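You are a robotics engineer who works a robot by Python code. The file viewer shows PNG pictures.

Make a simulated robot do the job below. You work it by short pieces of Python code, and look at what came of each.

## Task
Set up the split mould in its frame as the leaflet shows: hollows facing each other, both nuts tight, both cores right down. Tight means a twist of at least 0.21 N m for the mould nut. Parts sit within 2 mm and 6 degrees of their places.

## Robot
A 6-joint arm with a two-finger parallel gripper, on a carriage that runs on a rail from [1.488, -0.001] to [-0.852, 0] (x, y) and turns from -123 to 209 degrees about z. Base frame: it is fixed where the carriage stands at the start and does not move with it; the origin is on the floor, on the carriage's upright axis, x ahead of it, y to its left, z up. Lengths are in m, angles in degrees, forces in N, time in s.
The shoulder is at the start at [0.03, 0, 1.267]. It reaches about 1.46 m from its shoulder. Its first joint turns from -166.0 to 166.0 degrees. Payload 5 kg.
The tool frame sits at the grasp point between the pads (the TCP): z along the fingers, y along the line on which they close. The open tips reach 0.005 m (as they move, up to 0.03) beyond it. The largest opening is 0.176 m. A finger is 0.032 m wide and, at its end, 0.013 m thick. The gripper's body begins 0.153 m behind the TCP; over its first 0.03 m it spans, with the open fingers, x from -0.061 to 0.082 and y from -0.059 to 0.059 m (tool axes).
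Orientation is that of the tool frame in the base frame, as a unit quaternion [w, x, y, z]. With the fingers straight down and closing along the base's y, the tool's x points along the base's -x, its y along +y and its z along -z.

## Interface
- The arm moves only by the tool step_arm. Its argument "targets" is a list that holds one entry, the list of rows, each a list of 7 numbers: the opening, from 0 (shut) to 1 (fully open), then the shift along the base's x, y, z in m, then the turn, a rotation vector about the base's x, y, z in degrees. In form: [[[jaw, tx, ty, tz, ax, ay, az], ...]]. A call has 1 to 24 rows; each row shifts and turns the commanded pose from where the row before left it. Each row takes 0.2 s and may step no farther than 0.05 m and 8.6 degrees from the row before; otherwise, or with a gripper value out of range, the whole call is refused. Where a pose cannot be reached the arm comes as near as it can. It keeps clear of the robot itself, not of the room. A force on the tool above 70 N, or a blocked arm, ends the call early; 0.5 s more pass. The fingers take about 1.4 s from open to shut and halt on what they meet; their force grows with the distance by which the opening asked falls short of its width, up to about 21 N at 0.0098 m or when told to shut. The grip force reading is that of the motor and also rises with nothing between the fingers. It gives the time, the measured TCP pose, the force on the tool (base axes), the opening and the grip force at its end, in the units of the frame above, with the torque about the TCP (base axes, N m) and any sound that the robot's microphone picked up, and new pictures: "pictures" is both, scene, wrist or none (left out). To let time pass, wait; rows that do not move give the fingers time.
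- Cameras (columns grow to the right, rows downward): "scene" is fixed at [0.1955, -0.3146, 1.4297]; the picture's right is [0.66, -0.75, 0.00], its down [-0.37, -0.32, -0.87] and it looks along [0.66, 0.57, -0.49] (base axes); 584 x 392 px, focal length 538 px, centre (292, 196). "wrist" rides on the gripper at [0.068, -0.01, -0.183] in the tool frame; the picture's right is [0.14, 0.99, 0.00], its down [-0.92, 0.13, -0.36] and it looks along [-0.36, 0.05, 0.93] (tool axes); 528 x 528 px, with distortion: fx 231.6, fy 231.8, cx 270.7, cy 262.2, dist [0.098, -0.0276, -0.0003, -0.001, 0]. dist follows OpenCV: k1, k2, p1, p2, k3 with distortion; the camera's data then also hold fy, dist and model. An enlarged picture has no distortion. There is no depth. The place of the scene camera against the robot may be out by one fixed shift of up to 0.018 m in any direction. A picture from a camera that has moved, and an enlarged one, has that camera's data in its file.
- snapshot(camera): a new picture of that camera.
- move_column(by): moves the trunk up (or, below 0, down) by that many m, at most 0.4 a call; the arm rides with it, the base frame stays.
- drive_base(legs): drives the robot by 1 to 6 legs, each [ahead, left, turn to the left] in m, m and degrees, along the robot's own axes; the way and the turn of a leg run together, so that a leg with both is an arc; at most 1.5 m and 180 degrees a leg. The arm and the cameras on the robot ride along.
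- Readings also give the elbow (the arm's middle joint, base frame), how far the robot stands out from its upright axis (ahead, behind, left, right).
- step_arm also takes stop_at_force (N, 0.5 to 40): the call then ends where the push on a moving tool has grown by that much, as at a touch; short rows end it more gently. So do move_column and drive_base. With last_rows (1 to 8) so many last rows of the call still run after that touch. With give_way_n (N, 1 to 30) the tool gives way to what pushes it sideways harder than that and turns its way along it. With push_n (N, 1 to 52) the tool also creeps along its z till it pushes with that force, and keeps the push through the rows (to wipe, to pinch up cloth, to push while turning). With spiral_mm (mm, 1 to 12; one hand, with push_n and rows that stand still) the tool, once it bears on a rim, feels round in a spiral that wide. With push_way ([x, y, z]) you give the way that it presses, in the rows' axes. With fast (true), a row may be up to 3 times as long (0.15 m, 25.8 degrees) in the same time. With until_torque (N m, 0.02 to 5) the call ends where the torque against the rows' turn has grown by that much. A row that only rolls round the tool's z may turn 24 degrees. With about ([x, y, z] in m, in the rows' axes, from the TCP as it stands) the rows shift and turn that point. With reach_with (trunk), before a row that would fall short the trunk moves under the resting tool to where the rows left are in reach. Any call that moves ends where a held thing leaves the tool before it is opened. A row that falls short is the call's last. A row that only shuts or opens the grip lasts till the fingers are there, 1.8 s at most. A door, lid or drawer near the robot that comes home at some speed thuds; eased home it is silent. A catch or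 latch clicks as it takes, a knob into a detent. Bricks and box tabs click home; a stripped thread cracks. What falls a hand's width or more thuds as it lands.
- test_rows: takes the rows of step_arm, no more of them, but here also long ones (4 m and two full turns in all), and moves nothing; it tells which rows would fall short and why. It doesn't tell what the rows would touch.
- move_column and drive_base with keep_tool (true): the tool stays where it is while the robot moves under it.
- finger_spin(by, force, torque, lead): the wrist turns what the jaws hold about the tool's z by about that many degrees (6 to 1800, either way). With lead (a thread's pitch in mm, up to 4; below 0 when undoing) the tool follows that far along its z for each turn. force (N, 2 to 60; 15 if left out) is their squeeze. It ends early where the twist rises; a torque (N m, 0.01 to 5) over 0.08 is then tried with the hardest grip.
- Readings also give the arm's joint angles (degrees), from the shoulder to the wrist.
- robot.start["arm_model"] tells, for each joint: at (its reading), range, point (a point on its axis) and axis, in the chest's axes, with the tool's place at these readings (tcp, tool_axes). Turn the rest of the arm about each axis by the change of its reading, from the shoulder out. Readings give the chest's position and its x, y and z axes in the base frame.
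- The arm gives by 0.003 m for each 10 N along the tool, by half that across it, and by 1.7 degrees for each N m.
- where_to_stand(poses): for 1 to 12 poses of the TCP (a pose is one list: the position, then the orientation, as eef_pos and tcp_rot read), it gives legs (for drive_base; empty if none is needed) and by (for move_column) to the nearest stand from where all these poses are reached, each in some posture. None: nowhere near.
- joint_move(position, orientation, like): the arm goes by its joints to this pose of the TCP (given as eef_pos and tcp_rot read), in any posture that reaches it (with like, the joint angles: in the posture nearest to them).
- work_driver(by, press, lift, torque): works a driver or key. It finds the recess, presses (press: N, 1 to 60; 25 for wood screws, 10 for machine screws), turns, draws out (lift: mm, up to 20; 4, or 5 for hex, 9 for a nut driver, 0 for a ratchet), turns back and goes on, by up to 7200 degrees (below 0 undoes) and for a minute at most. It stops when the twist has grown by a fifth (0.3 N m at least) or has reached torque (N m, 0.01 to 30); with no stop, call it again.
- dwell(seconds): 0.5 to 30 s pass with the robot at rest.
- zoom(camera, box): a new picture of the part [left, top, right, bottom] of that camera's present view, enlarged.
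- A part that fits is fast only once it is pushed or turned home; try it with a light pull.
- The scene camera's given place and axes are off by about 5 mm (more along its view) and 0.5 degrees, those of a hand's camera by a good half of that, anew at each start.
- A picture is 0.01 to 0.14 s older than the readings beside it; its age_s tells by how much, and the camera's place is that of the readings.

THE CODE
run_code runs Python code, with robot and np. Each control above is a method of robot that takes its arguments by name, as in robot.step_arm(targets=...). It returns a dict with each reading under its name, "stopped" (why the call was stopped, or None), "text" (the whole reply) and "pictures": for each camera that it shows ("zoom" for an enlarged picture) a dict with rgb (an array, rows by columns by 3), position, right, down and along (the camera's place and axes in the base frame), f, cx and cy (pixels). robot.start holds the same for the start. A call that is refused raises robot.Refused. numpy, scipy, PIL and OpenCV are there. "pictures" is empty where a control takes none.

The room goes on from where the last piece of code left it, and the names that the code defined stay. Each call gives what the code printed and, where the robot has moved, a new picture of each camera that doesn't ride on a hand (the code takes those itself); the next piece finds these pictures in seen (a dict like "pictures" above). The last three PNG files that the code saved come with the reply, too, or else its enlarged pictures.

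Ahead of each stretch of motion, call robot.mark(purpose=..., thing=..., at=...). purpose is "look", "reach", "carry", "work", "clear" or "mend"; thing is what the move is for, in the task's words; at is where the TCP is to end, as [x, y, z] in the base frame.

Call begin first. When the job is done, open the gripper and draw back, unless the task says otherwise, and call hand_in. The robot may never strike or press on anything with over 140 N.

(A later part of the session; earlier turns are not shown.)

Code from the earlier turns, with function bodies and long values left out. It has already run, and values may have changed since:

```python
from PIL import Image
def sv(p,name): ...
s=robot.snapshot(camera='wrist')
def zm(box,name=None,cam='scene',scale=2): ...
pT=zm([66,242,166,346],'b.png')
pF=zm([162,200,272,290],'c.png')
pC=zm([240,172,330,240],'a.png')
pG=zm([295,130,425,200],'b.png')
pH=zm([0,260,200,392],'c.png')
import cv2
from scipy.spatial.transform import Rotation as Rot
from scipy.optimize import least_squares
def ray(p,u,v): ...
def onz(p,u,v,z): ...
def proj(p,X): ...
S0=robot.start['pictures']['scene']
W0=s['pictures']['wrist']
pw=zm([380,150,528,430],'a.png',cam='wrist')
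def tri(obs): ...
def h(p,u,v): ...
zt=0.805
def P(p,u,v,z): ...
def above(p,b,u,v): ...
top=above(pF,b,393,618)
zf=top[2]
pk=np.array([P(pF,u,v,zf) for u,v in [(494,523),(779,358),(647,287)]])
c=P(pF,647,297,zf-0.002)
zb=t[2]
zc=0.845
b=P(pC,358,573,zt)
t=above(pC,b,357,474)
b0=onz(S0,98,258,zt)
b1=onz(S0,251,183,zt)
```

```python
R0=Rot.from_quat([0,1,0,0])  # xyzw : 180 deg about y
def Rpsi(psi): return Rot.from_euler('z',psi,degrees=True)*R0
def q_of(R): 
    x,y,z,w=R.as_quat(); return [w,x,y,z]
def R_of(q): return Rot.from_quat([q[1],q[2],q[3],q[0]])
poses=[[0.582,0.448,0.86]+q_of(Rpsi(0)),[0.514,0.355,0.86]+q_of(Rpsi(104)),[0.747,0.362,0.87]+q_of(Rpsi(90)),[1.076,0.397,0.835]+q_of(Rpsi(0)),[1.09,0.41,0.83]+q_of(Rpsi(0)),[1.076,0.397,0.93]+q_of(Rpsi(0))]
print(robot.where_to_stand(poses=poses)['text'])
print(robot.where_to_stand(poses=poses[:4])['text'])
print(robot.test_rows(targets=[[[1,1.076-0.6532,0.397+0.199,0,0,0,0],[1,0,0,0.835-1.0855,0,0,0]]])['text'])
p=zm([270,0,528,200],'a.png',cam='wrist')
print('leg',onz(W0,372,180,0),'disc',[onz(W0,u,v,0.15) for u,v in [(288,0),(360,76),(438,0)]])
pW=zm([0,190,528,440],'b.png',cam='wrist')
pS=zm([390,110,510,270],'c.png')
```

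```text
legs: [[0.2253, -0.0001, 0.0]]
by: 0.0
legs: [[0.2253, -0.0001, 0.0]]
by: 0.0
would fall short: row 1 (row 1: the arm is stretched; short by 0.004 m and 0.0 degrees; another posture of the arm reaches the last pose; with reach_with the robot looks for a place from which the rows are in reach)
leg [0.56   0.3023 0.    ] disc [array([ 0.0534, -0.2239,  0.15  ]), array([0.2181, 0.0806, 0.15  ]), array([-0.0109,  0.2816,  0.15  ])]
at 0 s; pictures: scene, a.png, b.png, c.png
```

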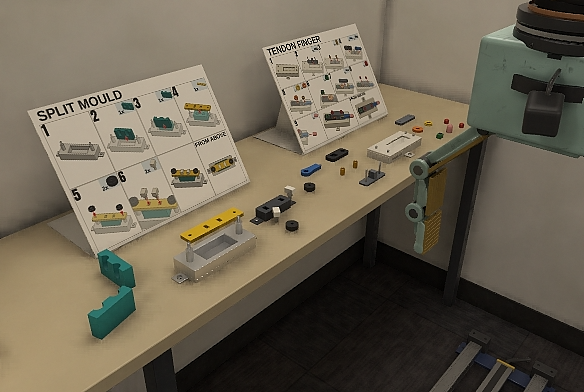

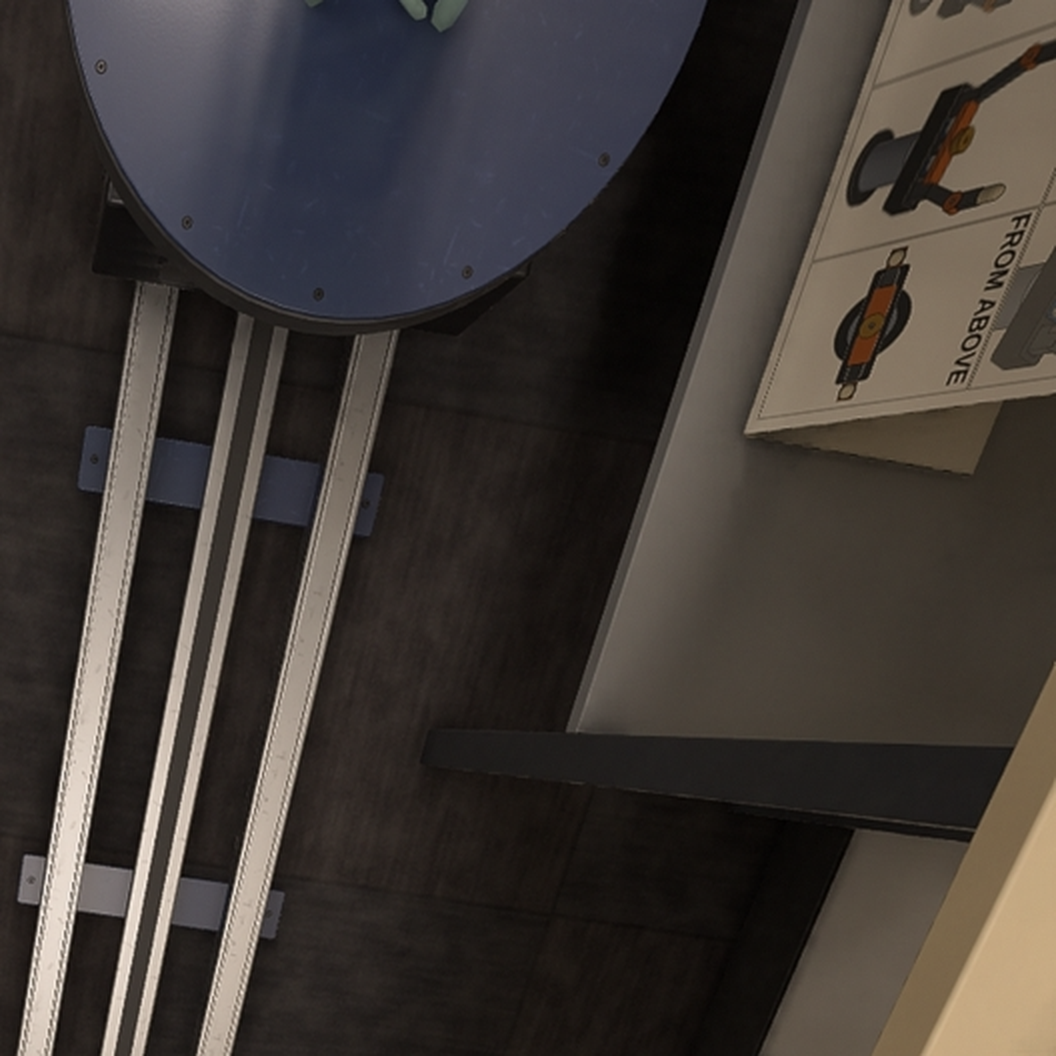

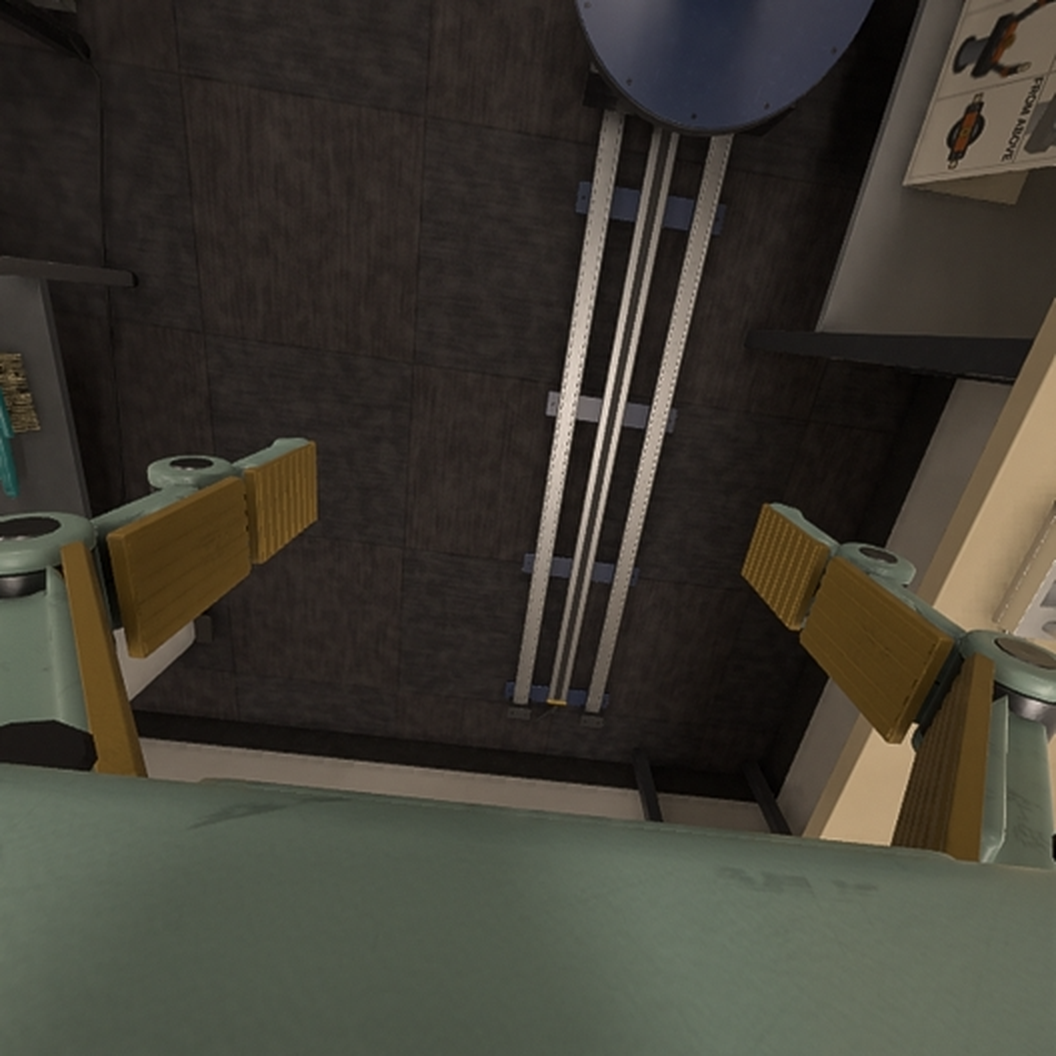

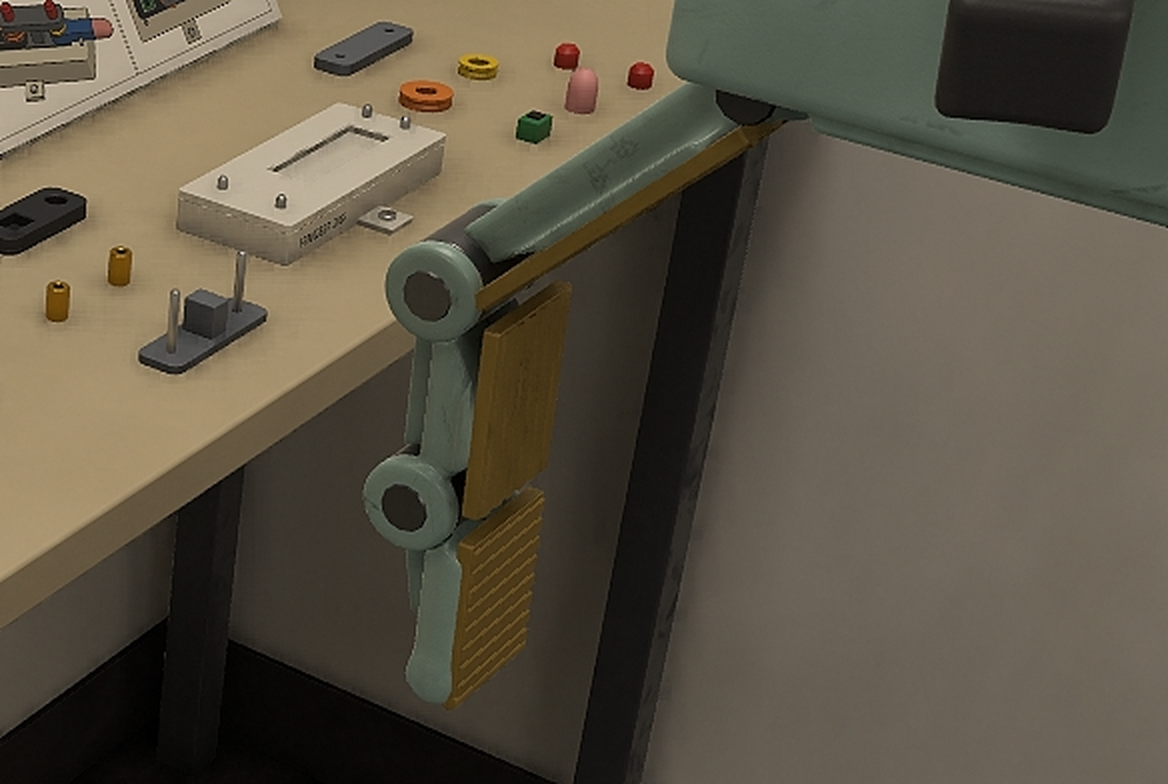

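```python
PICS={}
def wz(name,c,half=44,fn=None,cam='wrist'):
    W,Hh=(528,528) if cam=='wrist' else (584,392)
    hx=half if cam=='wrist' else half*584/392
    u=min(max(c[0],hx),W-hx);v=min(max(c[1],half),Hh-half)
    p=zm([int(round(u-hx)),int(round(v-half)),int(round(u+hx)),int(round(v+half))],fn,cam=cam)
    p['tcp']=np.array(ST['eef_pos']);p['R']=R_of(ST['tcp_rot']);p['w']=ST['gripper_width'];p['cam']=cam
    PICS[name]=p;return p
ST=robot.start
a=wz('fL0',(150,255),44,'a.png');b=wz('fR0',(388,285),44,'b.png')
for q in (a,b):print({k:v for k,v in q.items() if k not in('rgb','R')})
print(robot.snapshot(camera='wrist').keys())
Rt=R_of(ST['tcp_rot']);print(Rt.inv().apply(a['position']-a['tcp']),Rt.inv().apply([a['right'],a['down'],a['along']]))
```

```text
{'position': array([ 0.5838, -0.2081,  1.2684]), 'right': array([-0.1386,  0.9903, -0.0019]), 'down': array([0.9233, 0.1299, 0.3614]), 'along': array([ 0.3582,  0.0483, -0.9324]), 'f': 1410.6, 'cx': 975.3, 'cy': 306.9, 'age_s': 0.031, 'tcp': array([ 0.6532, -0.199 ,  1.0855]), 'w': 0.1763, 'cam': 'wrist'}
{'position': array([ 0.5838, -0.2081,  1.2684]), 'right': array([-0.1386,  0.9903, -0.0019]), 'down': array([0.9233, 0.1299, 0.3614]), 'along': array([ 0.3582,  0.0483, -0.9324]), 'f': 1410.6, 'cx': -429.5, 'cy': 127.5, 'age_s': 0.031, 'tcp': array([ 0.6532, -0.199 ,  1.0855]), 'w': 0.1763, 'cam': 'wrist'}
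dict_keys(['stopped', 'text', 'taken', 'pictures'])
[ 0.0694 -0.0092 -0.1829] [[ 0.1406  0.99    0.0019]
 [-0.923   0.1317 -0.3614]
 [-0.3581  0.049   0.9324]]
at 0 s; pictures: a.png, b.png
```

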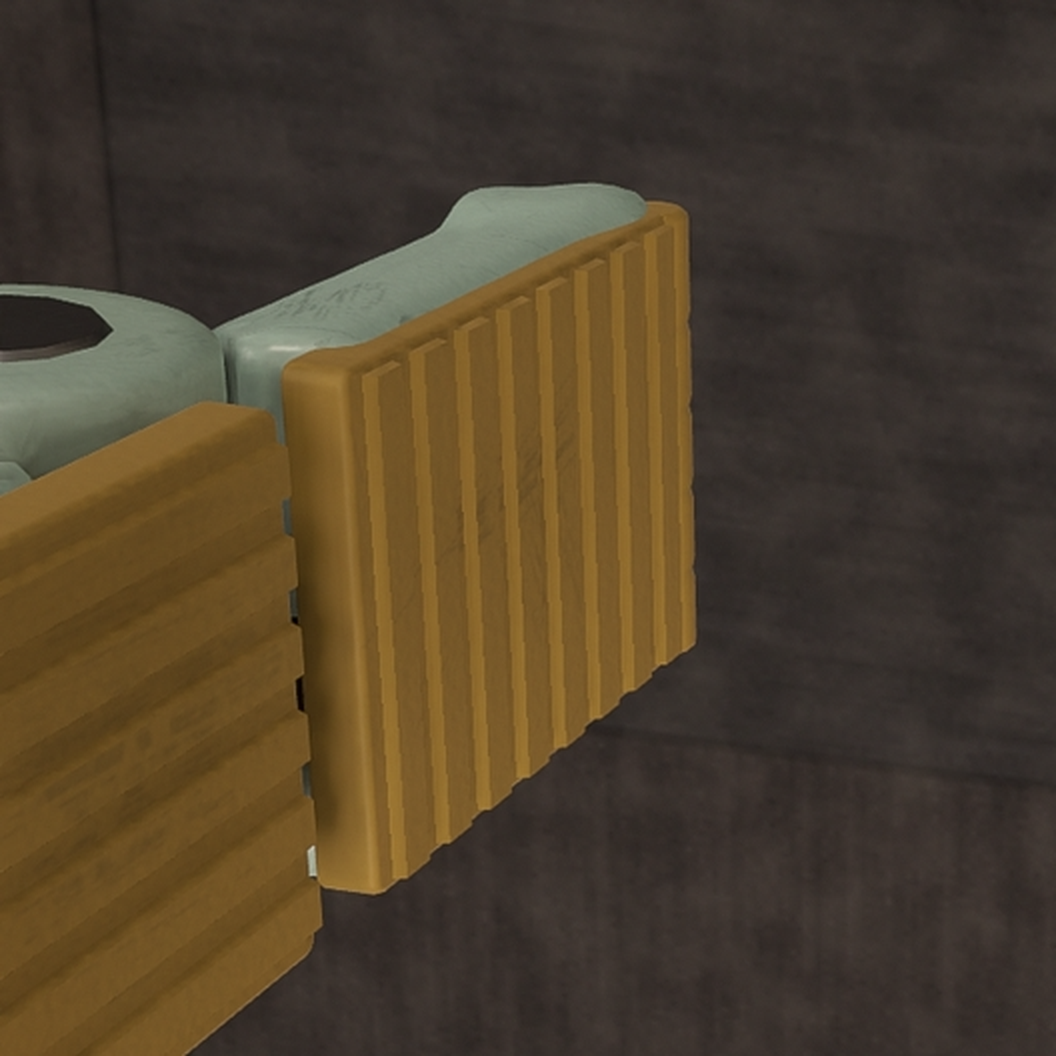

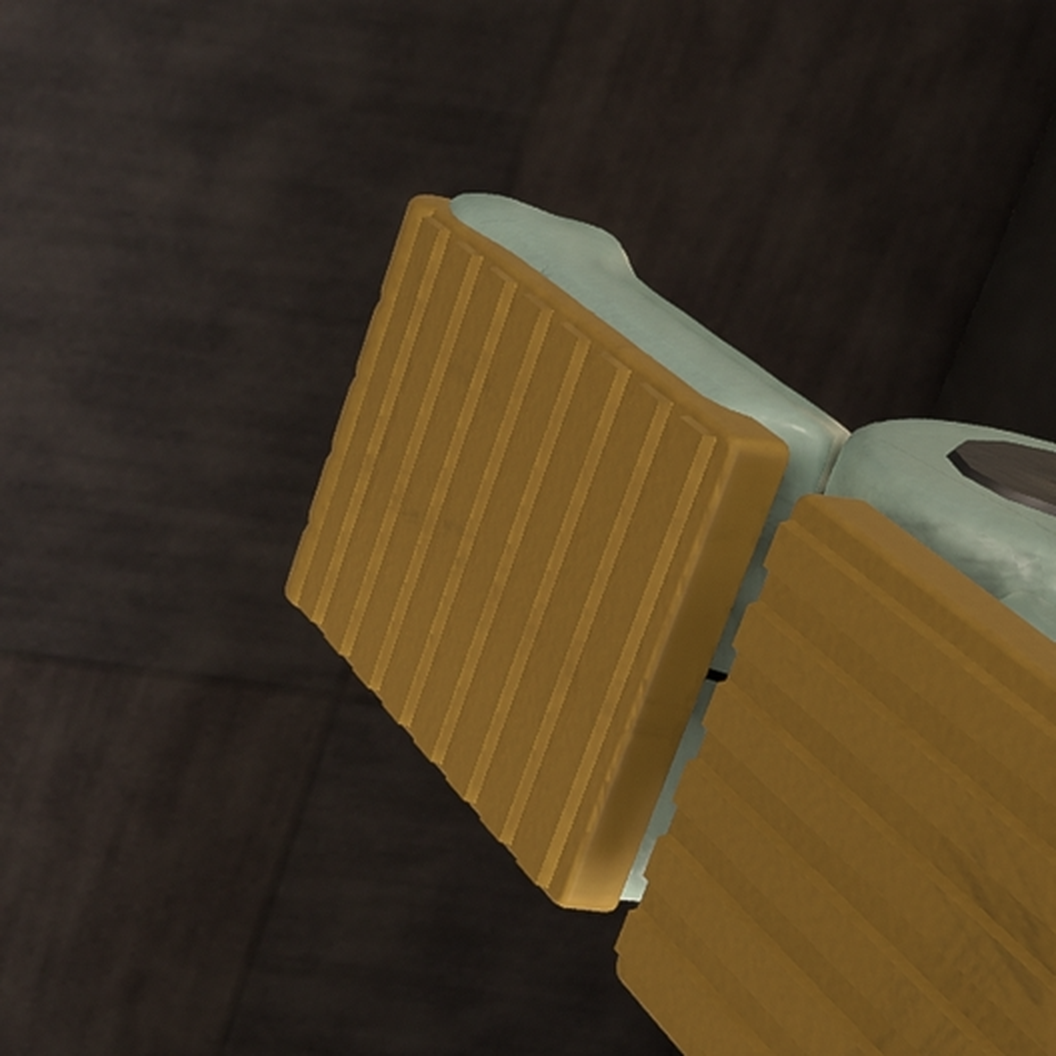

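```python
Cn_R=Rot.from_matrix(Rt.inv().apply([a['right'],a['down'],a['along']]).T)   # cam->tool nominal
Cn_t=Rt.inv().apply(a['position']-a['tcp'])
def norm(p,u,v): return np.array([(u/2-p['cx'])/p['f'],(v/2-p['cy'])/p['f']])
FO=[('fL0',-1,1,0,689,209),('fL0',-1,-1,0,695,648),('fL0',-1,1,1,352,368),('fL0',-1,-1,1,385,893),
    ('fR0',1,1,0,411,200),('fR0',1,-1,0,285,595),('fR0',1,1,1,733,440),('fR0',1,-1,1,561,910)]
for n,sy,sx,bz,u,v in FO:
    d=Cn_R.apply(np.r_[norm(PICS[n],u,v),1]); print(n,sx,bz,Cn_t+d*(sy*0.0885-Cn_t[1])/d[1])
def res(x):
    Rc=Rot.from_rotvec(x[:3])*Cn_R;tc=Cn_t+x[3:6];r=[]
    for n,sy,sx,bz,u,v in FO:
        X=np.array([sx*x[6],sy*0.0885,0.005-bz*x[7]]);c=Rc.inv().apply(X-tc)
        r+=list((c[:2]/c[2]-norm(PICS[n],u,v))*2821/2)
    return np.r_[r,x[:3]/0.006,x[3:6]/0.003]
o=least_squares(res,np.r_[np.zeros(6),0.016,0.04]);print(np.degrees(o.x[:3]),o.x[3:],o.fun)
```

```text
fL0 1 0 [ 0.014  -0.0885  0.006 ]
fL0 -1 0 [-0.0184 -0.0885  0.0055]
fL0 1 1 [ 0.0153 -0.0885 -0.0371]
fL0 -1 1 [-0.0164 -0.0885 -0.0372]
fR0 1 0 [0.0144 0.0885 0.0038]
fR0 -1 0 [-0.017   0.0885  0.0035]
fR0 1 1 [ 0.0156  0.0885 -0.0386]
fR0 -1 1 [-0.0154  0.0885 -0.0392]
[ 0.0216  1.483  -0.0206] [-0.0034 -0.0005 -0.0011  0.0157  0.0424] [-0.0273  0.142  -1.1897 -3.6846  2.092   0.8848 -1.3056  2.2039  0.4226 -0.5354  1.9448  0.0644 -1.0389 -1.0329 -0.793   1.2189  0.0627  4.3139 -0.06
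 -1.1447 -0.1503 -0.3776]
at 0 s; pictures: none, as the robot has not moved
```

```python
WMAX=0.1763
def upd(r,show=True):
    global ST
    ST=r
    if show:
        R=R_of(r['tcp_rot']);e=(R*R0.inv()).as_euler('zyx',degrees=True)
        print('t',r['t'],'pos',r['eef_pos'],'psi/tilt',np.round(e,2),'F',r['wrist_force'],'T',r['wrist_torque'],'w',r['gripper_width'],'ff',r['finger_force'],'stop',r['stopped'])
        known=('t:','eef_pos','tcp_rot','wrist_force','wrist_torque','gripper_width','finger_force','joint angles','elbow','trunk travel','robot x','stands out','chest ')
        ex=[l for l in r['text'].split('\n') if not l.startswith(known)]
        if ex: print('   ',ex)
    return r
robot.mark(purpose='reach',thing='first mould half',at=[0.588,0.448,0.86])
r=upd(robot.drive_base(legs=[[0.14,0,0]]));print(r['text']);print({k:v for k,v in r['pictures']['scene'].items() if k!='rgb'})
```

```text
t 1.6 pos [0.7907, -0.199, 1.0839] psi/tilt [-0.11  0.11  0.  ] F [0.5, 0.0, -0.4] T [-0.01, 0.08, -0.02] w 0.1755 ff 0.0 stop None
t: 1.6
eef_pos: [0.7907, -0.199, 1.0839]
tcp_rot: [-0.001, 0.001, 1.0, 0.0]
wrist_force: [0.5, 0.0, -0.4]
wrist_torque: [-0.01, 0.08, -0.02]
gripper_width: 0.1755
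finger_force: 0.0
joint angles: [17.7, 31.3, 0.0, 118.0, 0.0, 30.8, -17.7]
elbow: [0.5205, -0.1132, 1.7987]
trunk travel left (down, up): [-0.234, 0.116]
robot x, y, heading: [0.1389, 0.0044, -0.1]
stands out: [1.581, 1.219, 0.345, 0.319]
chest position: [0.1362, -0.0007, 1.2672]
chest axes: [[1.0, 0.0, -0.0002], [0.0, 1.0, 0.0], [0.0002, 0.0, 1.0]]
{'position': array([ 0.1955, -0.3146,  1.4297]), 'right': array([ 0.6568, -0.7541,  0.    ]), 'down': array([-0.3709, -0.3231, -0.8706]), 'along': array([ 0.6565,  0.5718, -0.4919]), 'f': 538.5, 'cx': 292.0, 'cy': 196.0, 'age_s': 0.087}
at 2 s; pictures: scene
```

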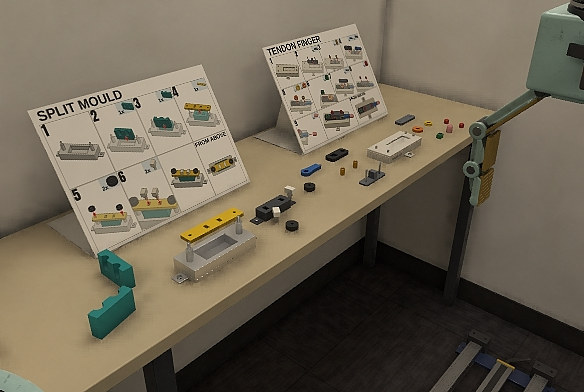

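```python
CMD={'p':np.array(ST['eef_pos']),'R':R_of(ST['tcp_rot']),'jaw':1.0}
def plan(wps,jaw=None,v=0.04,w=8.0,p0=None,Rs=None,blend=0.02,jawspan=(0,0.8)):
    """wps: list of (pos, psi or Rot or None); smooth rows through the waypoints"""
    p0=CMD['p'] if p0 is None else p0; Rs=CMD['R'] if Rs is None else Rs
    Ps=[np.array(p0,float)];Vs=[np.zeros(3)];Rp=Rs;Rl=[Rs]
    for p,a in wps:
        Rn=Rp if a is None else (a if isinstance(a,Rot) else Rpsi(a))
        Ps.append(np.array(p,float));Rl.append(Rn);Rp=Rn
    T=[0]
    for i in range(1,len(Ps)):
        T.append(T[-1]+max(np.linalg.norm(Ps[i]-Ps[i-1])/v,np.degrees((Rl[i]*Rl[i-1].inv()).magnitude())/w,1e-3))
    T=np.array(T);Ps=np.array(Ps)
    sm=min(1.6,max(T[-1],0.6))          # moving average in rows: rounds corners and eases the ends
    n=max(1,int(np.ceil(T[-1]+sm)));ts=np.linspace(0,T[-1]+sm,n+1)
    def at(t):
        tt=np.clip(t-np.linspace(0,sm,21),0,T[-1])
        p=np.stack([np.interp(tt,T,Ps[:,k]) for k in range(3)],1).mean(0)
        rs=[]
        for x in tt:
            i=min(np.searchsorted(T,x,side='right')-1,len(T)-2);f=(x-T[i])/(T[i+1]-T[i])
            rs.append((Rot.from_rotvec((Rl[i+1]*Rl[i].inv()).as_rotvec()*f)*Rl[i]).as_quat())
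        return p,Rot.from_quat(rs).mean()
    S=[at(t) for t in ts];j0=CMD['jaw'];j1=j0 if jaw is None else jaw;rows=[]
    for i in range(1,n+1):
        f=np.clip((i/n-jawspan[0])/(jawspan[1]-jawspan[0]),0,1)
        rows.append([float(j0+(j1-j0)*f)]+list(map(float,S[i][0]-S[i-1][0]))+list(map(float,np.degrees((S[i][1]*S[i-1][1].inv()).as_rotvec()))))
    return rows
def run(rows,show=True,**kw):
    r=None
    for i in range(0,len(rows),24):
        ch=rows[i:i+24]
        r=robot.step_arm(targets=[ch],**kw)
        for x in ch:
            CMD['p']=CMD['p']+np.array(x[1:4]);CMD['R']=Rot.from_rotvec(np.radians(x[4:7]))*CMD['R'];CMD['jaw']=x[0]
        if r['stopped']: break
    upd(r,show)
    if r['stopped'] or any(k in kw for k in('push_n','give_way_n')): sync()
    if show: print('    cmd',CMD['p'],'err mm',np.round((np.array(r['eef_pos'])-CMD['p'])*1000,2))
    return r
def sync():
    CMD['p']=np.array(ST['eef_pos']);CMD['R']=R_of(ST['tcp_rot'])
def go(wps,jaw=None,v=0.04,w=8.0,jawspan=(0,0.8),**kw):
    return run(plan(wps,jaw,v,w,jawspan=jawspan),**kw)
wz('sf1',(483,165),50,None,cam='scene')
rows=plan([([0.635,0.30,0.985],0)],jaw=0.60,v=0.048)
print(len(rows),robot.test_rows(targets=[rows])['text'])
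r=run(rows,pictures='wrist');sv(r['pictures']['wrist'],'a.png')
```

```text
13 every row is in reach
t 4.6 pos [0.6362, 0.2994, 0.9877] psi/tilt [ 0.11 -0.23 -0.57] F [-0.3, 0.0, -0.5] T [-0.01, 0.01, -0.02] w 0.1051 ff 0.0 stop None
    ["joints allow a turn about the tool's z of: [140.0, -200.0]"]
    cmd [0.635 0.3   0.985] err mm [ 1.2 -0.6  2.7]
at 5 s; pictures: scene, a.png
```

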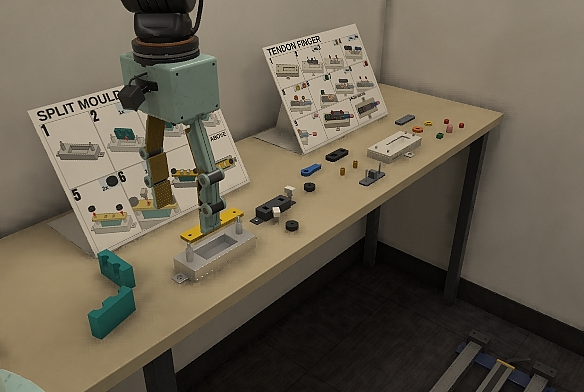

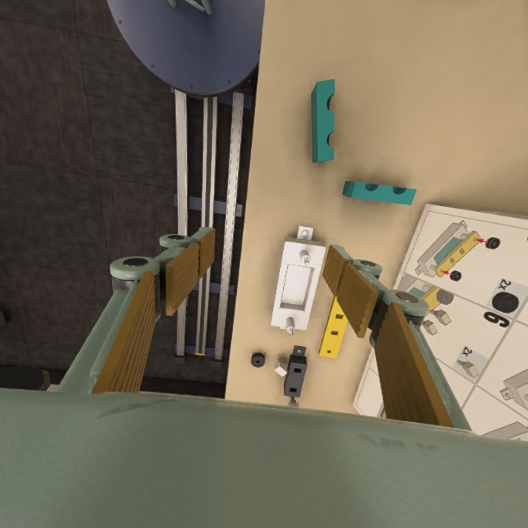

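```python
def toolpose(p):
    Rc=Rot.from_matrix(np.array([p['right'],p['down'],p['along']]).T)
    R=Rc*Cn_R.inv();return np.array(p['position'])-R.apply(Cn_t),R
def eul(R): return (R*R0.inv()).as_euler('zyx',degrees=True)
p=wz('B1',(380,190),44,'a.png');t,R=toolpose(p);print(t,eul(R))
p=wz('A1',(323,121),48,'b.png');t,R=toolpose(p);print(t,eul(R))
p=wz('F1',(298,280),58,'c.png');t,R=toolpose(p);print(t,eul(R))
t,R=toolpose(r['pictures']['wrist']);print(t,eul(R))
wz('N1',(290,365),44);wz('fL1',(195,255),44);wz('fR1',(345,275),44);wz('sf2',(190,195),50,None,cam='scene');
```

```text
[0.6364 0.2982 0.9891] [ 0.111  -0.3259 -0.4038]
[0.6364 0.2982 0.9891] [ 0.111  -0.3259 -0.4038]
[0.6364 0.2982 0.9891] [ 0.111  -0.3259 -0.4038]
[0.6364 0.2982 0.9891] [ 0.111  -0.3259 -0.4038]
at 5 s; pictures: a.png, b.png, c.png
```

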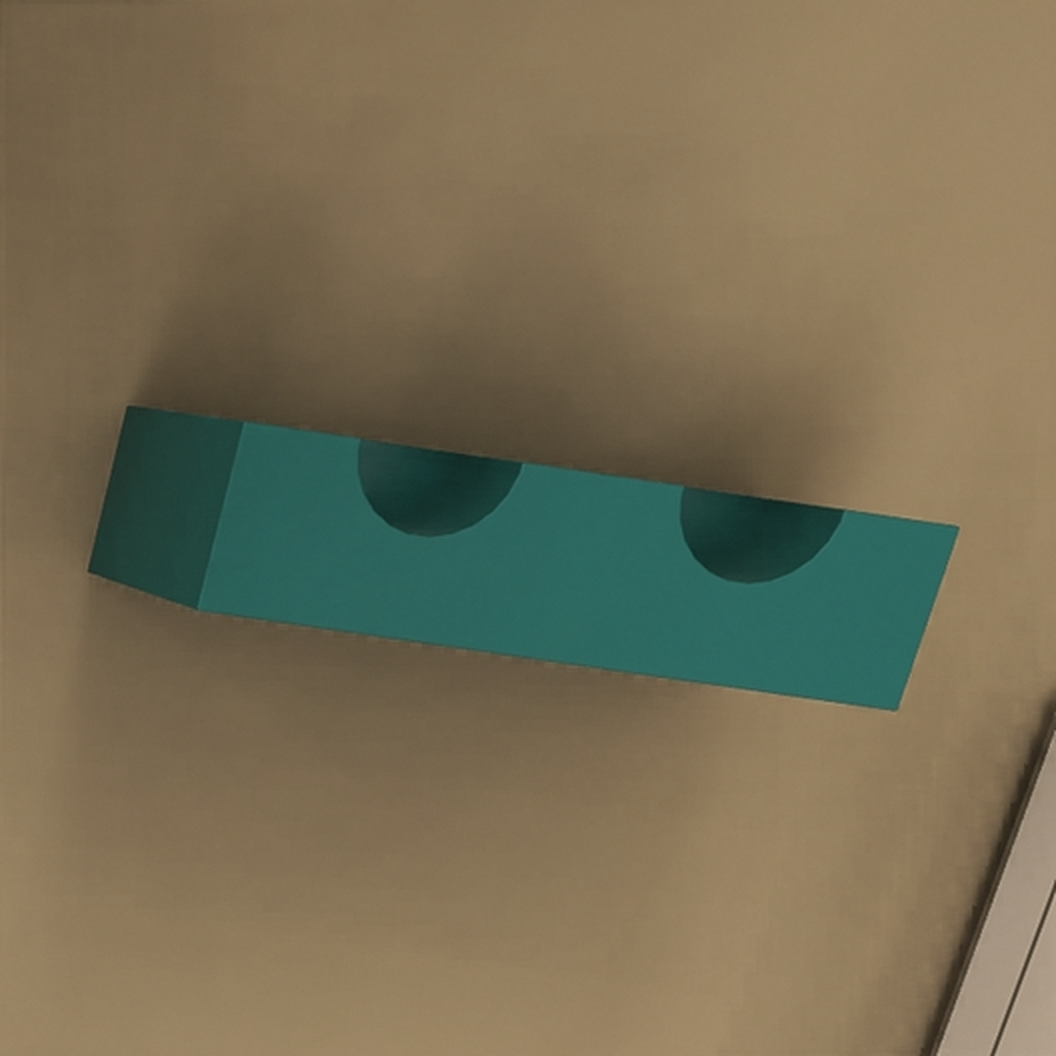

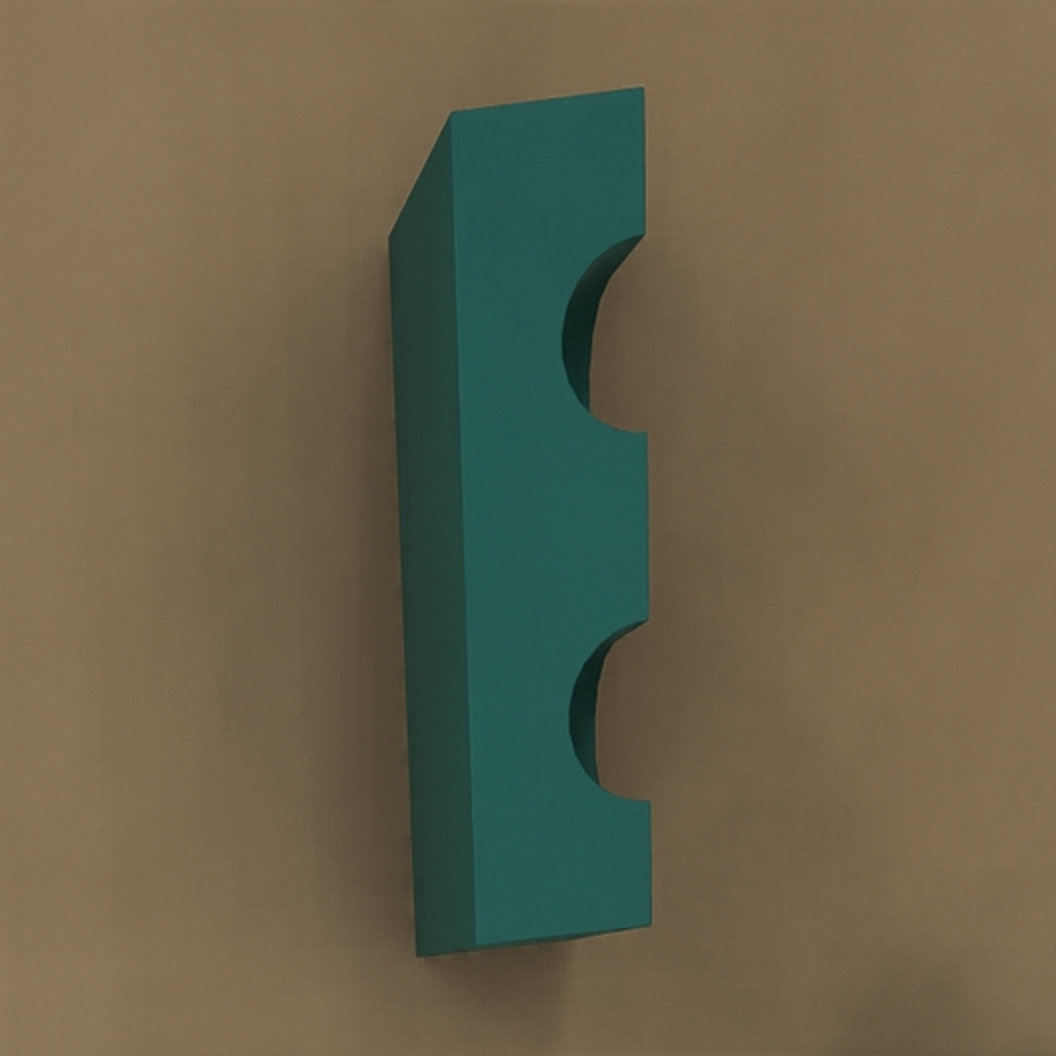

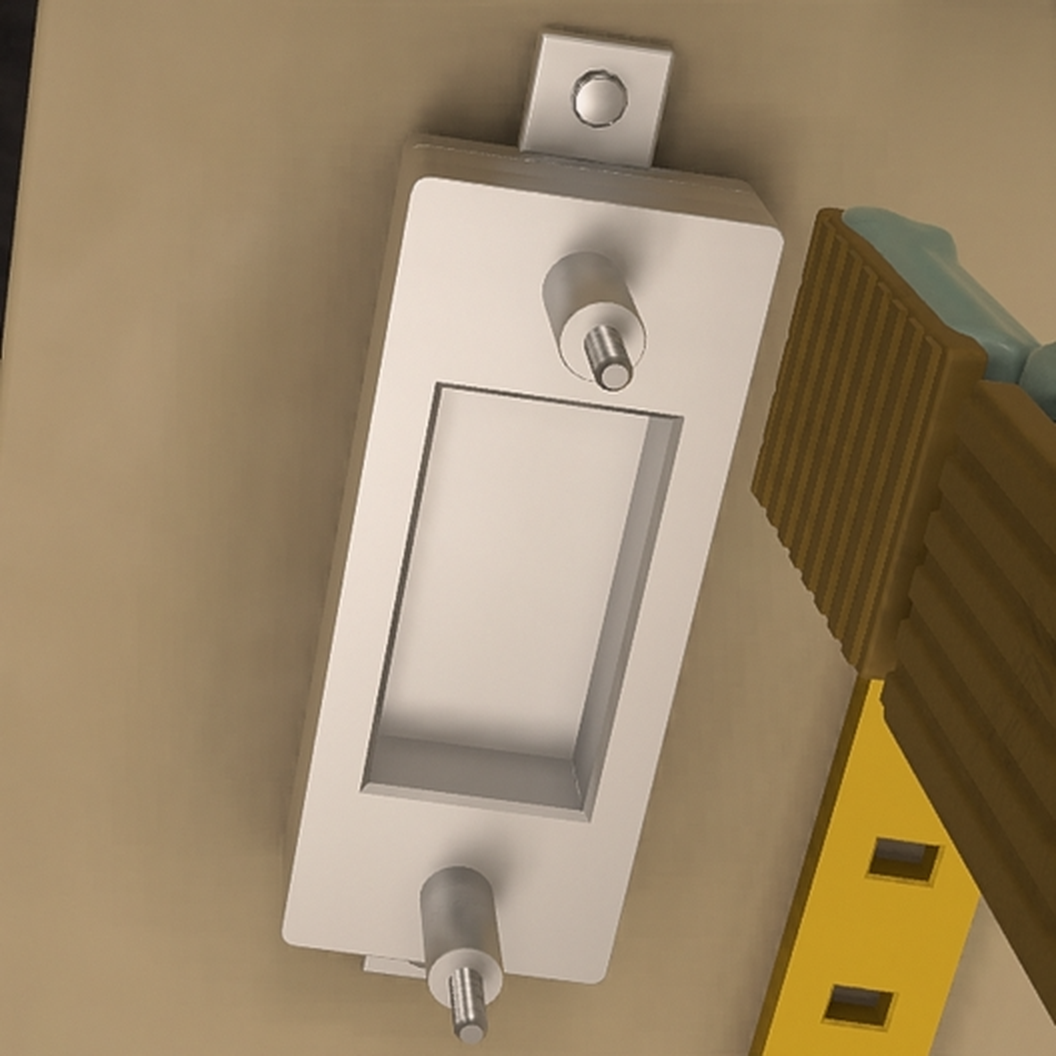

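```python
PICS['sT']=pT;PICS['sF']=pF;PICS['sC']=pC;PICS['sf0']=pS
for n in('sT','sF','sC','sf0'):PICS[n]['cam']='scene'
STOPS={}
def addstop(k,names):
    p=[PICS[n] for n in names if PICS[n]['cam']=='wrist'][0]
    STOPS[k]=dict(t=p['tcp'],R=p['R'],w=p['w'],ct=np.array(p['position']),cR=Rot.from_matrix(np.array([p['right'],p['down'],p['along']]).T))
    for n in names:PICS[n]['stop']=k
addstop(0,['fL0','fR0','sf0']);addstop(1,['B1','A1','F1','N1','fL1','fR1','sf2'])
for k,s_ in STOPS.items(): print(k,s_['R'].inv().apply(s_['ct']-s_['t']),np.degrees((s_['R'].inv()*s_['cR']*Cn_R.inv()).as_rotvec()))
def show(n,fn,scale=2):
    im=Image.fromarray(np.asarray(PICS[n]['rgb']).astype(np.uint8));im.resize((im.width*scale,im.height*scale),Image.LANCZOS).save(fn)
show('fL1','a.png');show('fR1','b.png');show('sf2','c.png')
```

```text
0 [ 0.0694 -0.0092 -0.1829] [ 0. -0.  0.]
1 [ 0.0695 -0.011  -0.1842] [-0.1687 -0.0965  0.0033]
at 5 s; pictures: a.png, b.png, c.png
```

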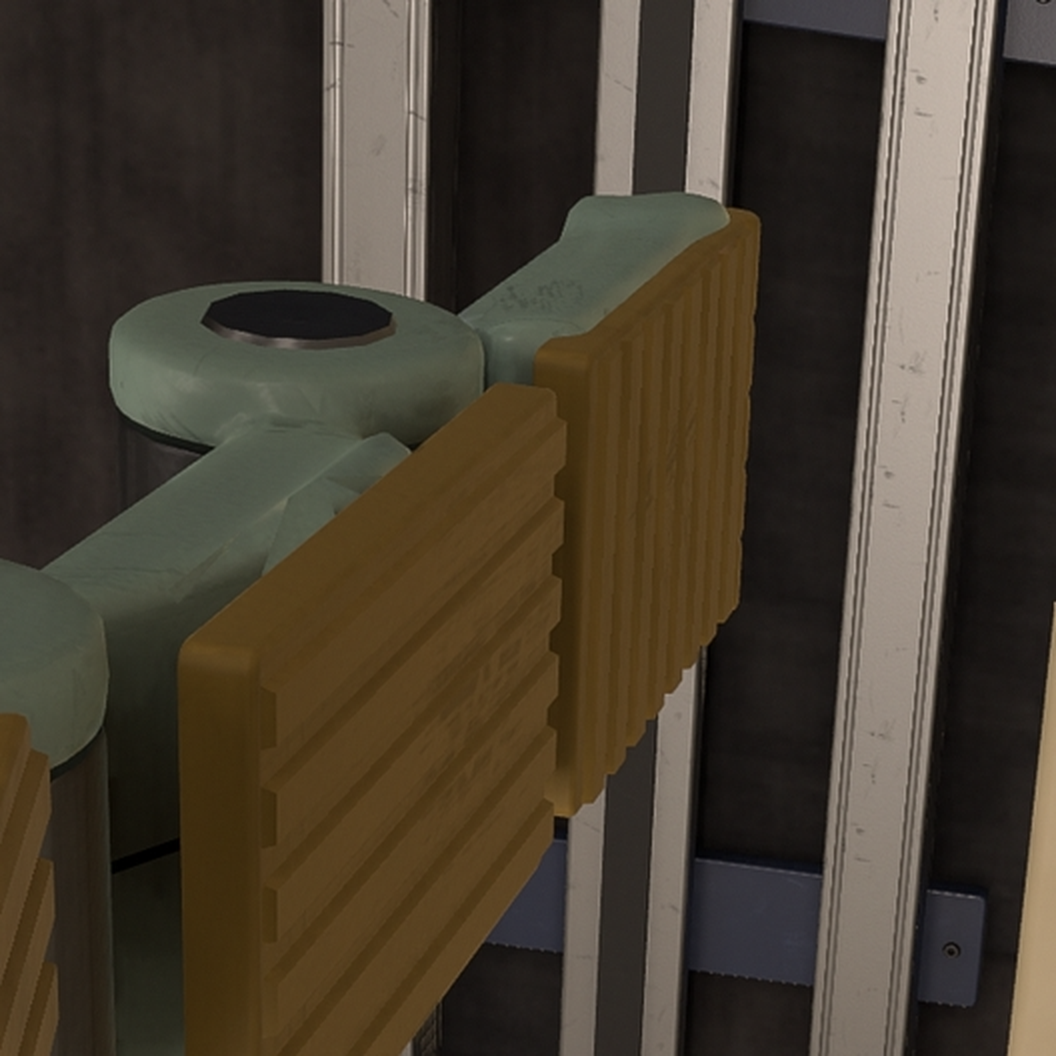

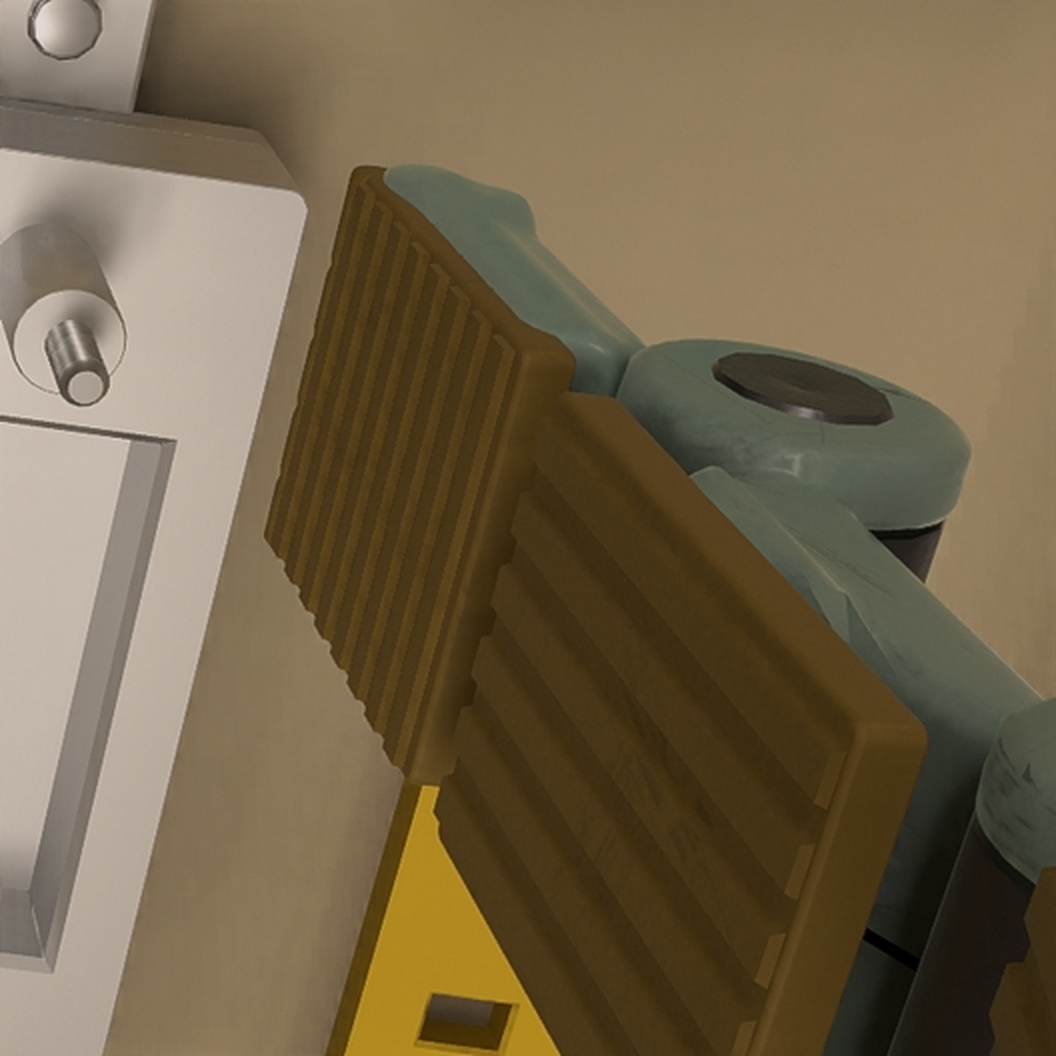

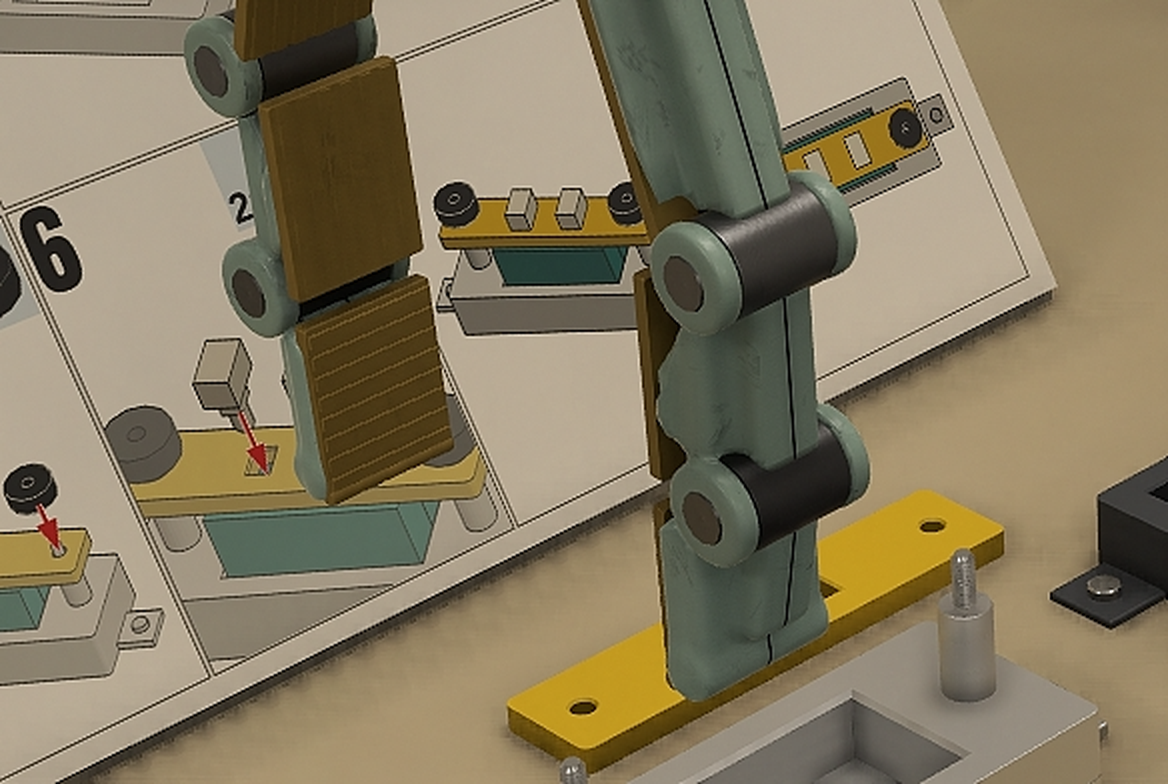

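```python
PAR={};PRI={}
def par(n,v,s=None):
    PAR[n]=np.atleast_1d(np.array(v,float))
    if s is not None: PRI[n]=(PAR[n].copy(),np.array(s,float))
d2r=np.pi/180
par('wc',np.zeros(6),[.006]*3+[.003]*3);par('nom',np.zeros(6),[.002]*3+[.0005]*3)
par('sc',np.zeros(6),[.01]*3+[.012]*3)
par('zt',.805,.05);par('half',[.08,.02,.045],.005);par('A',[.51,.365,14*d2r],1);par('B',[.572,.448,90*d2r],1)
par('F',[.747,.362,0],1);par('Fd',[.0418,.022,.0277,.0623,.052,.069,.0074,.0015],.005)
par('pad',[.0157,.0424,0.0002],[.0005,.002,.0005])
CT0=np.array([0.0683,-0.010,-0.1832])
def loc(pose,x,y,z):
    c,s=np.cos(pose[2]),np.sin(pose[2]);return np.array([pose[0]+c*x-s*y,pose[1]+s*x+c*y,z])
def toolof(V,k):
    d=V['s%s'%k];return STOPS[k]['t']+d[3:],Rot.from_rotvec(d[:3])*STOPS[k]['R']
def halfpt(o,sx,back,top): return lambda V,T:loc(V[o],sx*V['half'][0]/2,-back*V['half'][1],V['zt'][0]+top*V['half'][2])
def rim(sx,sy,lev=0):
    def f(V,T):
        d=V['Fd'];c=d[7] if lev else 0
        return loc(V['F'],sx*(d[0]-c),sy*(d[1]-c),V['zt'][0]+(d[6] if lev==2 else d[2]-c))
    return f
def stud(sx,top): return lambda V,T:loc(V['F'],sx*V['Fd'][3],0,V['zt'][0]+V['Fd'][4+top])
def padpt(k,sy,sx,bz):
    def f(V,T):
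        t,R=T[k];return t+R@np.array([sx*V['pad'][0],sy*(STOPS[k]['w']/2+V['pad'][2])+V['tip%s'%k][1+(sy>0)],V['tip%s'%k][0]-bz*V['pad'][1]])
    return f
OBS=[]
def ob(n,f,u,v,s=1.5): OBS.append((n,f,u,v,s))
def newstop(k,names,tip=0.025,st=0.01):
    addstop(k,names);par('s%s'%k,np.zeros(6));par('tip%s'%k,[tip,0,0],[st,.0004,.0004])
def camof(V,n,T=None):
    p=PICS[n]
    if p['cam']=='scene':
        return np.array(p['position'])+V['sc'][3:],Rot.from_rotvec(V['sc'][:3]).as_matrix()@np.array([p['right'],p['down'],p['along']]).T
    if T is None: t,R=toolof(V,p['stop']);R=R.as_matrix()
    else: t,R=T[p['stop']]
    return t+R@(CT0+V['wc'][3:]),R@(Rot.from_rotvec(V['wc'][:3])*Cn_R).as_matrix()
def pix(V,n,X,cam=None):
    p=PICS[n];t,R=cam or camof(V,n);c=(np.asarray(X)-t)@R
    return 2*(np.array([p['cx'],p['cy']])+p['f']*c[...,:2]/c[...,2:])
def solve(verbose=True,thr=2.5):
    keys=list(PAR);idx=np.cumsum([0]+[len(PAR[k]) for k in keys])
    un=lambda x:{k:x[idx[i]:idx[i+1]] for i,k in enumerate(keys)}
    names=set(o[0] for o in OBS)
    def res(x):
        V=un(x);T={};r2=[]
        nR=Rot.from_rotvec(V['nom'][:3])*Cn_R
        for k,s_ in STOPS.items():
            t,R=toolof(V,k);T[k]=(t,R.as_matrix());d=V['s%s'%k];g=s_.get('g',1)
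            r2+=[d[:3]/.0016/g,d[3:]/.0006/g,(t+R.apply(CT0+V['nom'][3:])-s_['ct'])/.0006/g,(R*nR*s_['cR'].inv()).as_rotvec()/.0014/g]
        C={n:camof(V,n,T) for n in names}
        r=[(pix(V,n,f(V,T),C[n])-(u,v))/s for n,f,u,v,s in OBS]
        return np.concatenate(r+r2+[(V[k]-m)/s for k,(m,s) in PRI.items()])
    o=least_squares(res,np.concatenate([PAR[k] for k in keys]),x_scale=1e-3,loss='soft_l1',f_scale=2.0,max_nfev=25)
    V=un(o.x);PAR.update({k:v.copy() for k,v in V.items()})
    global SD
    SD=un(np.sqrt(np.diag(np.linalg.pinv(o.jac.T@o.jac))))
    e=o.fun[:2*len(OBS)].reshape(-1,2);print('rms',np.sqrt((e**2).mean()),'cost',o.cost)
    for i,o_ in enumerate(OBS):
        if np.abs(e[i]).max()>thr: print('  big',i,o_[0],o_[2:4],e[i]*o_[4])
def rep(*ks):
    for k in ks: print(k,np.round(PAR[k]*1000,2),'+-',np.round(SD[k]*1000,2))
newstop(0,['fL0','fR0','sf0'],.005,.0007);newstop(1,['B1','A1','F1','N1','fL1','fR1','sf2'])
for n,sy,sx,bz,u,v in FO: ob(n,padpt(0,sy,sx,bz),u,v,4)
def pads(k,n,sy,pts,s=4):
    for (sx,bz),uv in zip([(1,0),(-1,0),(1,1),(-1,1)],pts):
        if uv: ob(n,padpt(k,sy,sx,bz),*uv,s)
pads(1,'fL1',-1,[(760,214),(739,607),(590,352),(577,816)]);pads(1,'fR1',1,[(353,169),(264,535),(523,350),(410,784)])
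pads(1,'sf2',1,[(332,505),(453,448),(304,331),(425,277)],2.5);pads(0,'sf0',1,[(452,710),(527,645),(468,545),(544,490)],2.5)
def hobs(n,o,d):
    for k,uv in d.items(): ob(n,halfpt(o,*k),*uv)
hobs('sT','A',{(-1,0,1):(369,545),(-1,1,1):(442,576),(1,1,1):(707,353),(1,0,1):(638,326),(-1,1,0):(476,738),(1,1,0):(734,510),(-1,0,0):(406,707)})
hobs('A1','A',{(-1,0,1):(644,86),(-1,1,1):(452,112),(1,1,1):(477,944),(1,0,1):(652,925),(-1,1,0):(388,237),(1,1,0):(416,957)})
hobs('sT','B',{(1,0,1):(443,89),(-1,0,1):(636,221),(-1,1,1):(708,182),(1,1,1):(514,52),(-1,1,0):(733,333),(1,0,0):(472,236)})
hobs('B1','B',{(1,0,1):(960,526),(-1,0,1):(245,422),(-1,1,1):(198,609),(1,1,1):(897,711),(-1,1,0):(88,571),(-1,0,0):(127,405)})
for k,uv in {(-1,-1):(494,523),(1,-1):(779,358),(1,1):(647,287),(1,1,1):(647,298),(1,1,2):(650,363)}.items():ob('sF',rim(*k),*uv)
for k,uv in {(-1,-1):(438,382),(1,-1):(360,791),(1,1):(590,820),(-1,1):(684,416),(1,-1,1):(372,782),(1,1,1):(583,809),(1,1,2):(573,758)}.items():ob('F1',rim(*k),*uv)
for k,uv in {(-1,1):(615,376),(1,1):(471,1034),(-1,0):(603,342),(1,0):(466,979)}.items():ob('F1',stud(*k),*uv)
for k,uv in {(-1,1):(336,366),(1,1):(769,133),(-1,0):(342,429),(1,0):(772,194)}.items():ob('sF',stud(*k),*uv)
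solve();rep(*PAR)
```

```text
rms 0.9201560052332414 cost 57.72541536735446
  big 1 fL0 (695, 648) [ -3.3652 -12.5882]
  big 10 fL1 (590, 352) [10.3264  6.8847]
  big 21 sf0 (527, 645) [-6.8864  2.4291]
wc [ 1.04  8.59 -0.38  0.48  0.43  0.47] +- [1.91 1.97 1.3  0.44 0.5  0.94]
nom [-1.05  0.83  0.04  0.33 -0.03 -0.17] +- [1.23 1.27 1.19 0.42 0.4  0.4 ]
sc [ -0.38  -4.04   1.28  -4.33   1.12 -14.49] +- [1.56 1.68 2.07 2.25 1.21 1.67]
zt [800.47] +- [1.26]
half [79.7  19.81 44.59] +- [0.2  0.1  0.24]
A [503.15 354.37 248.53] +- [0.66 0.7  2.42]
B [ 563.09  437.8  1577.95] +- [0.64 0.82 2.34]
F [737.41 354.76  -1.86] +- [0.7  0.71 2.3 ]
Fd [41.54 21.73 26.96 61.76 51.86 67.45  7.51  1.51] +- [0.17 0.12 0.57 0.21 0.56 0.56 0.67 0.13]
pad [15.79 41.84  0.66] +- [0.1  0.29 0.31]
s0 [-0.98 -0.8  -0.09 -0.31  0.28 -0.26] +- [1.27 1.28 1.24 0.49 0.49 0.47]
tip0 [ 4.93  0.2  -0.2 ] +- [0.68 0.33 0.33]
s1 [ 1.31 -2.94  0.17 -0.14 -0.33  0.6 ] +- [1.25 1.43 1.22 0.48 0.5  0.51]
tip1 [25.93 -0.37  0.35] +- [0.78 0.33 0.34]
at 5 s; pictures: none, as the robot has not moved
```

```python
gB=loc(PAR['B'],0,-0.0205,0.8598);print(gB)
robot.mark(purpose='reach',thing='first mould half',at=list(map(float,gB)))
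r=go([(gB+[0,0,0.06],0.4),(gB+[0,0,0.032],0.4)],jaw=0.57,v=0.035,pictures='wrist');sv(r['pictures']['wrist'],'a.png')
def wpix(X):
    p=robot.snapshot(camera='wrist')['pictures']['wrist'];return proj(p,X)
def look(name,X,half=44,fn=None,cam='wrist'):
    if cam=='wrist': c=wpix(X)[0]
    else: c=proj(S0,np.array(X)+[0.0095,0.003,0.010])[0]
    return wz(name,c,half,fn,cam)
look('B2',loc(PAR['B'],0,-0.01,0.845),66,'b.png');look('F2',loc(PAR['F'],0,0,0.84),50,'c.png');
t,R=toolpose(PICS['B2']);print(t,eul(R))
```

```text
[0.5836 0.4379 0.8598]
t 6.6 pos [0.5828, 0.4385, 0.8935] psi/tilt [ 0.57 -0.12 -0.34] F [-0.8, -0.1, -0.3] T [0.03, -0.06, -0.06] w 0.1025 ff 0.1 stop None
    ["joints allow a turn about the tool's z of: [130.0, -220.0]"]
    cmd [0.5836 0.4379 0.8918] err mm [-0.79  0.55  1.7 ]
[0.585  0.4384 0.894 ] [ 0.4715 -0.2831 -0.2278]
at 7 s; pictures: scene, a.png, b.png, c.png
```

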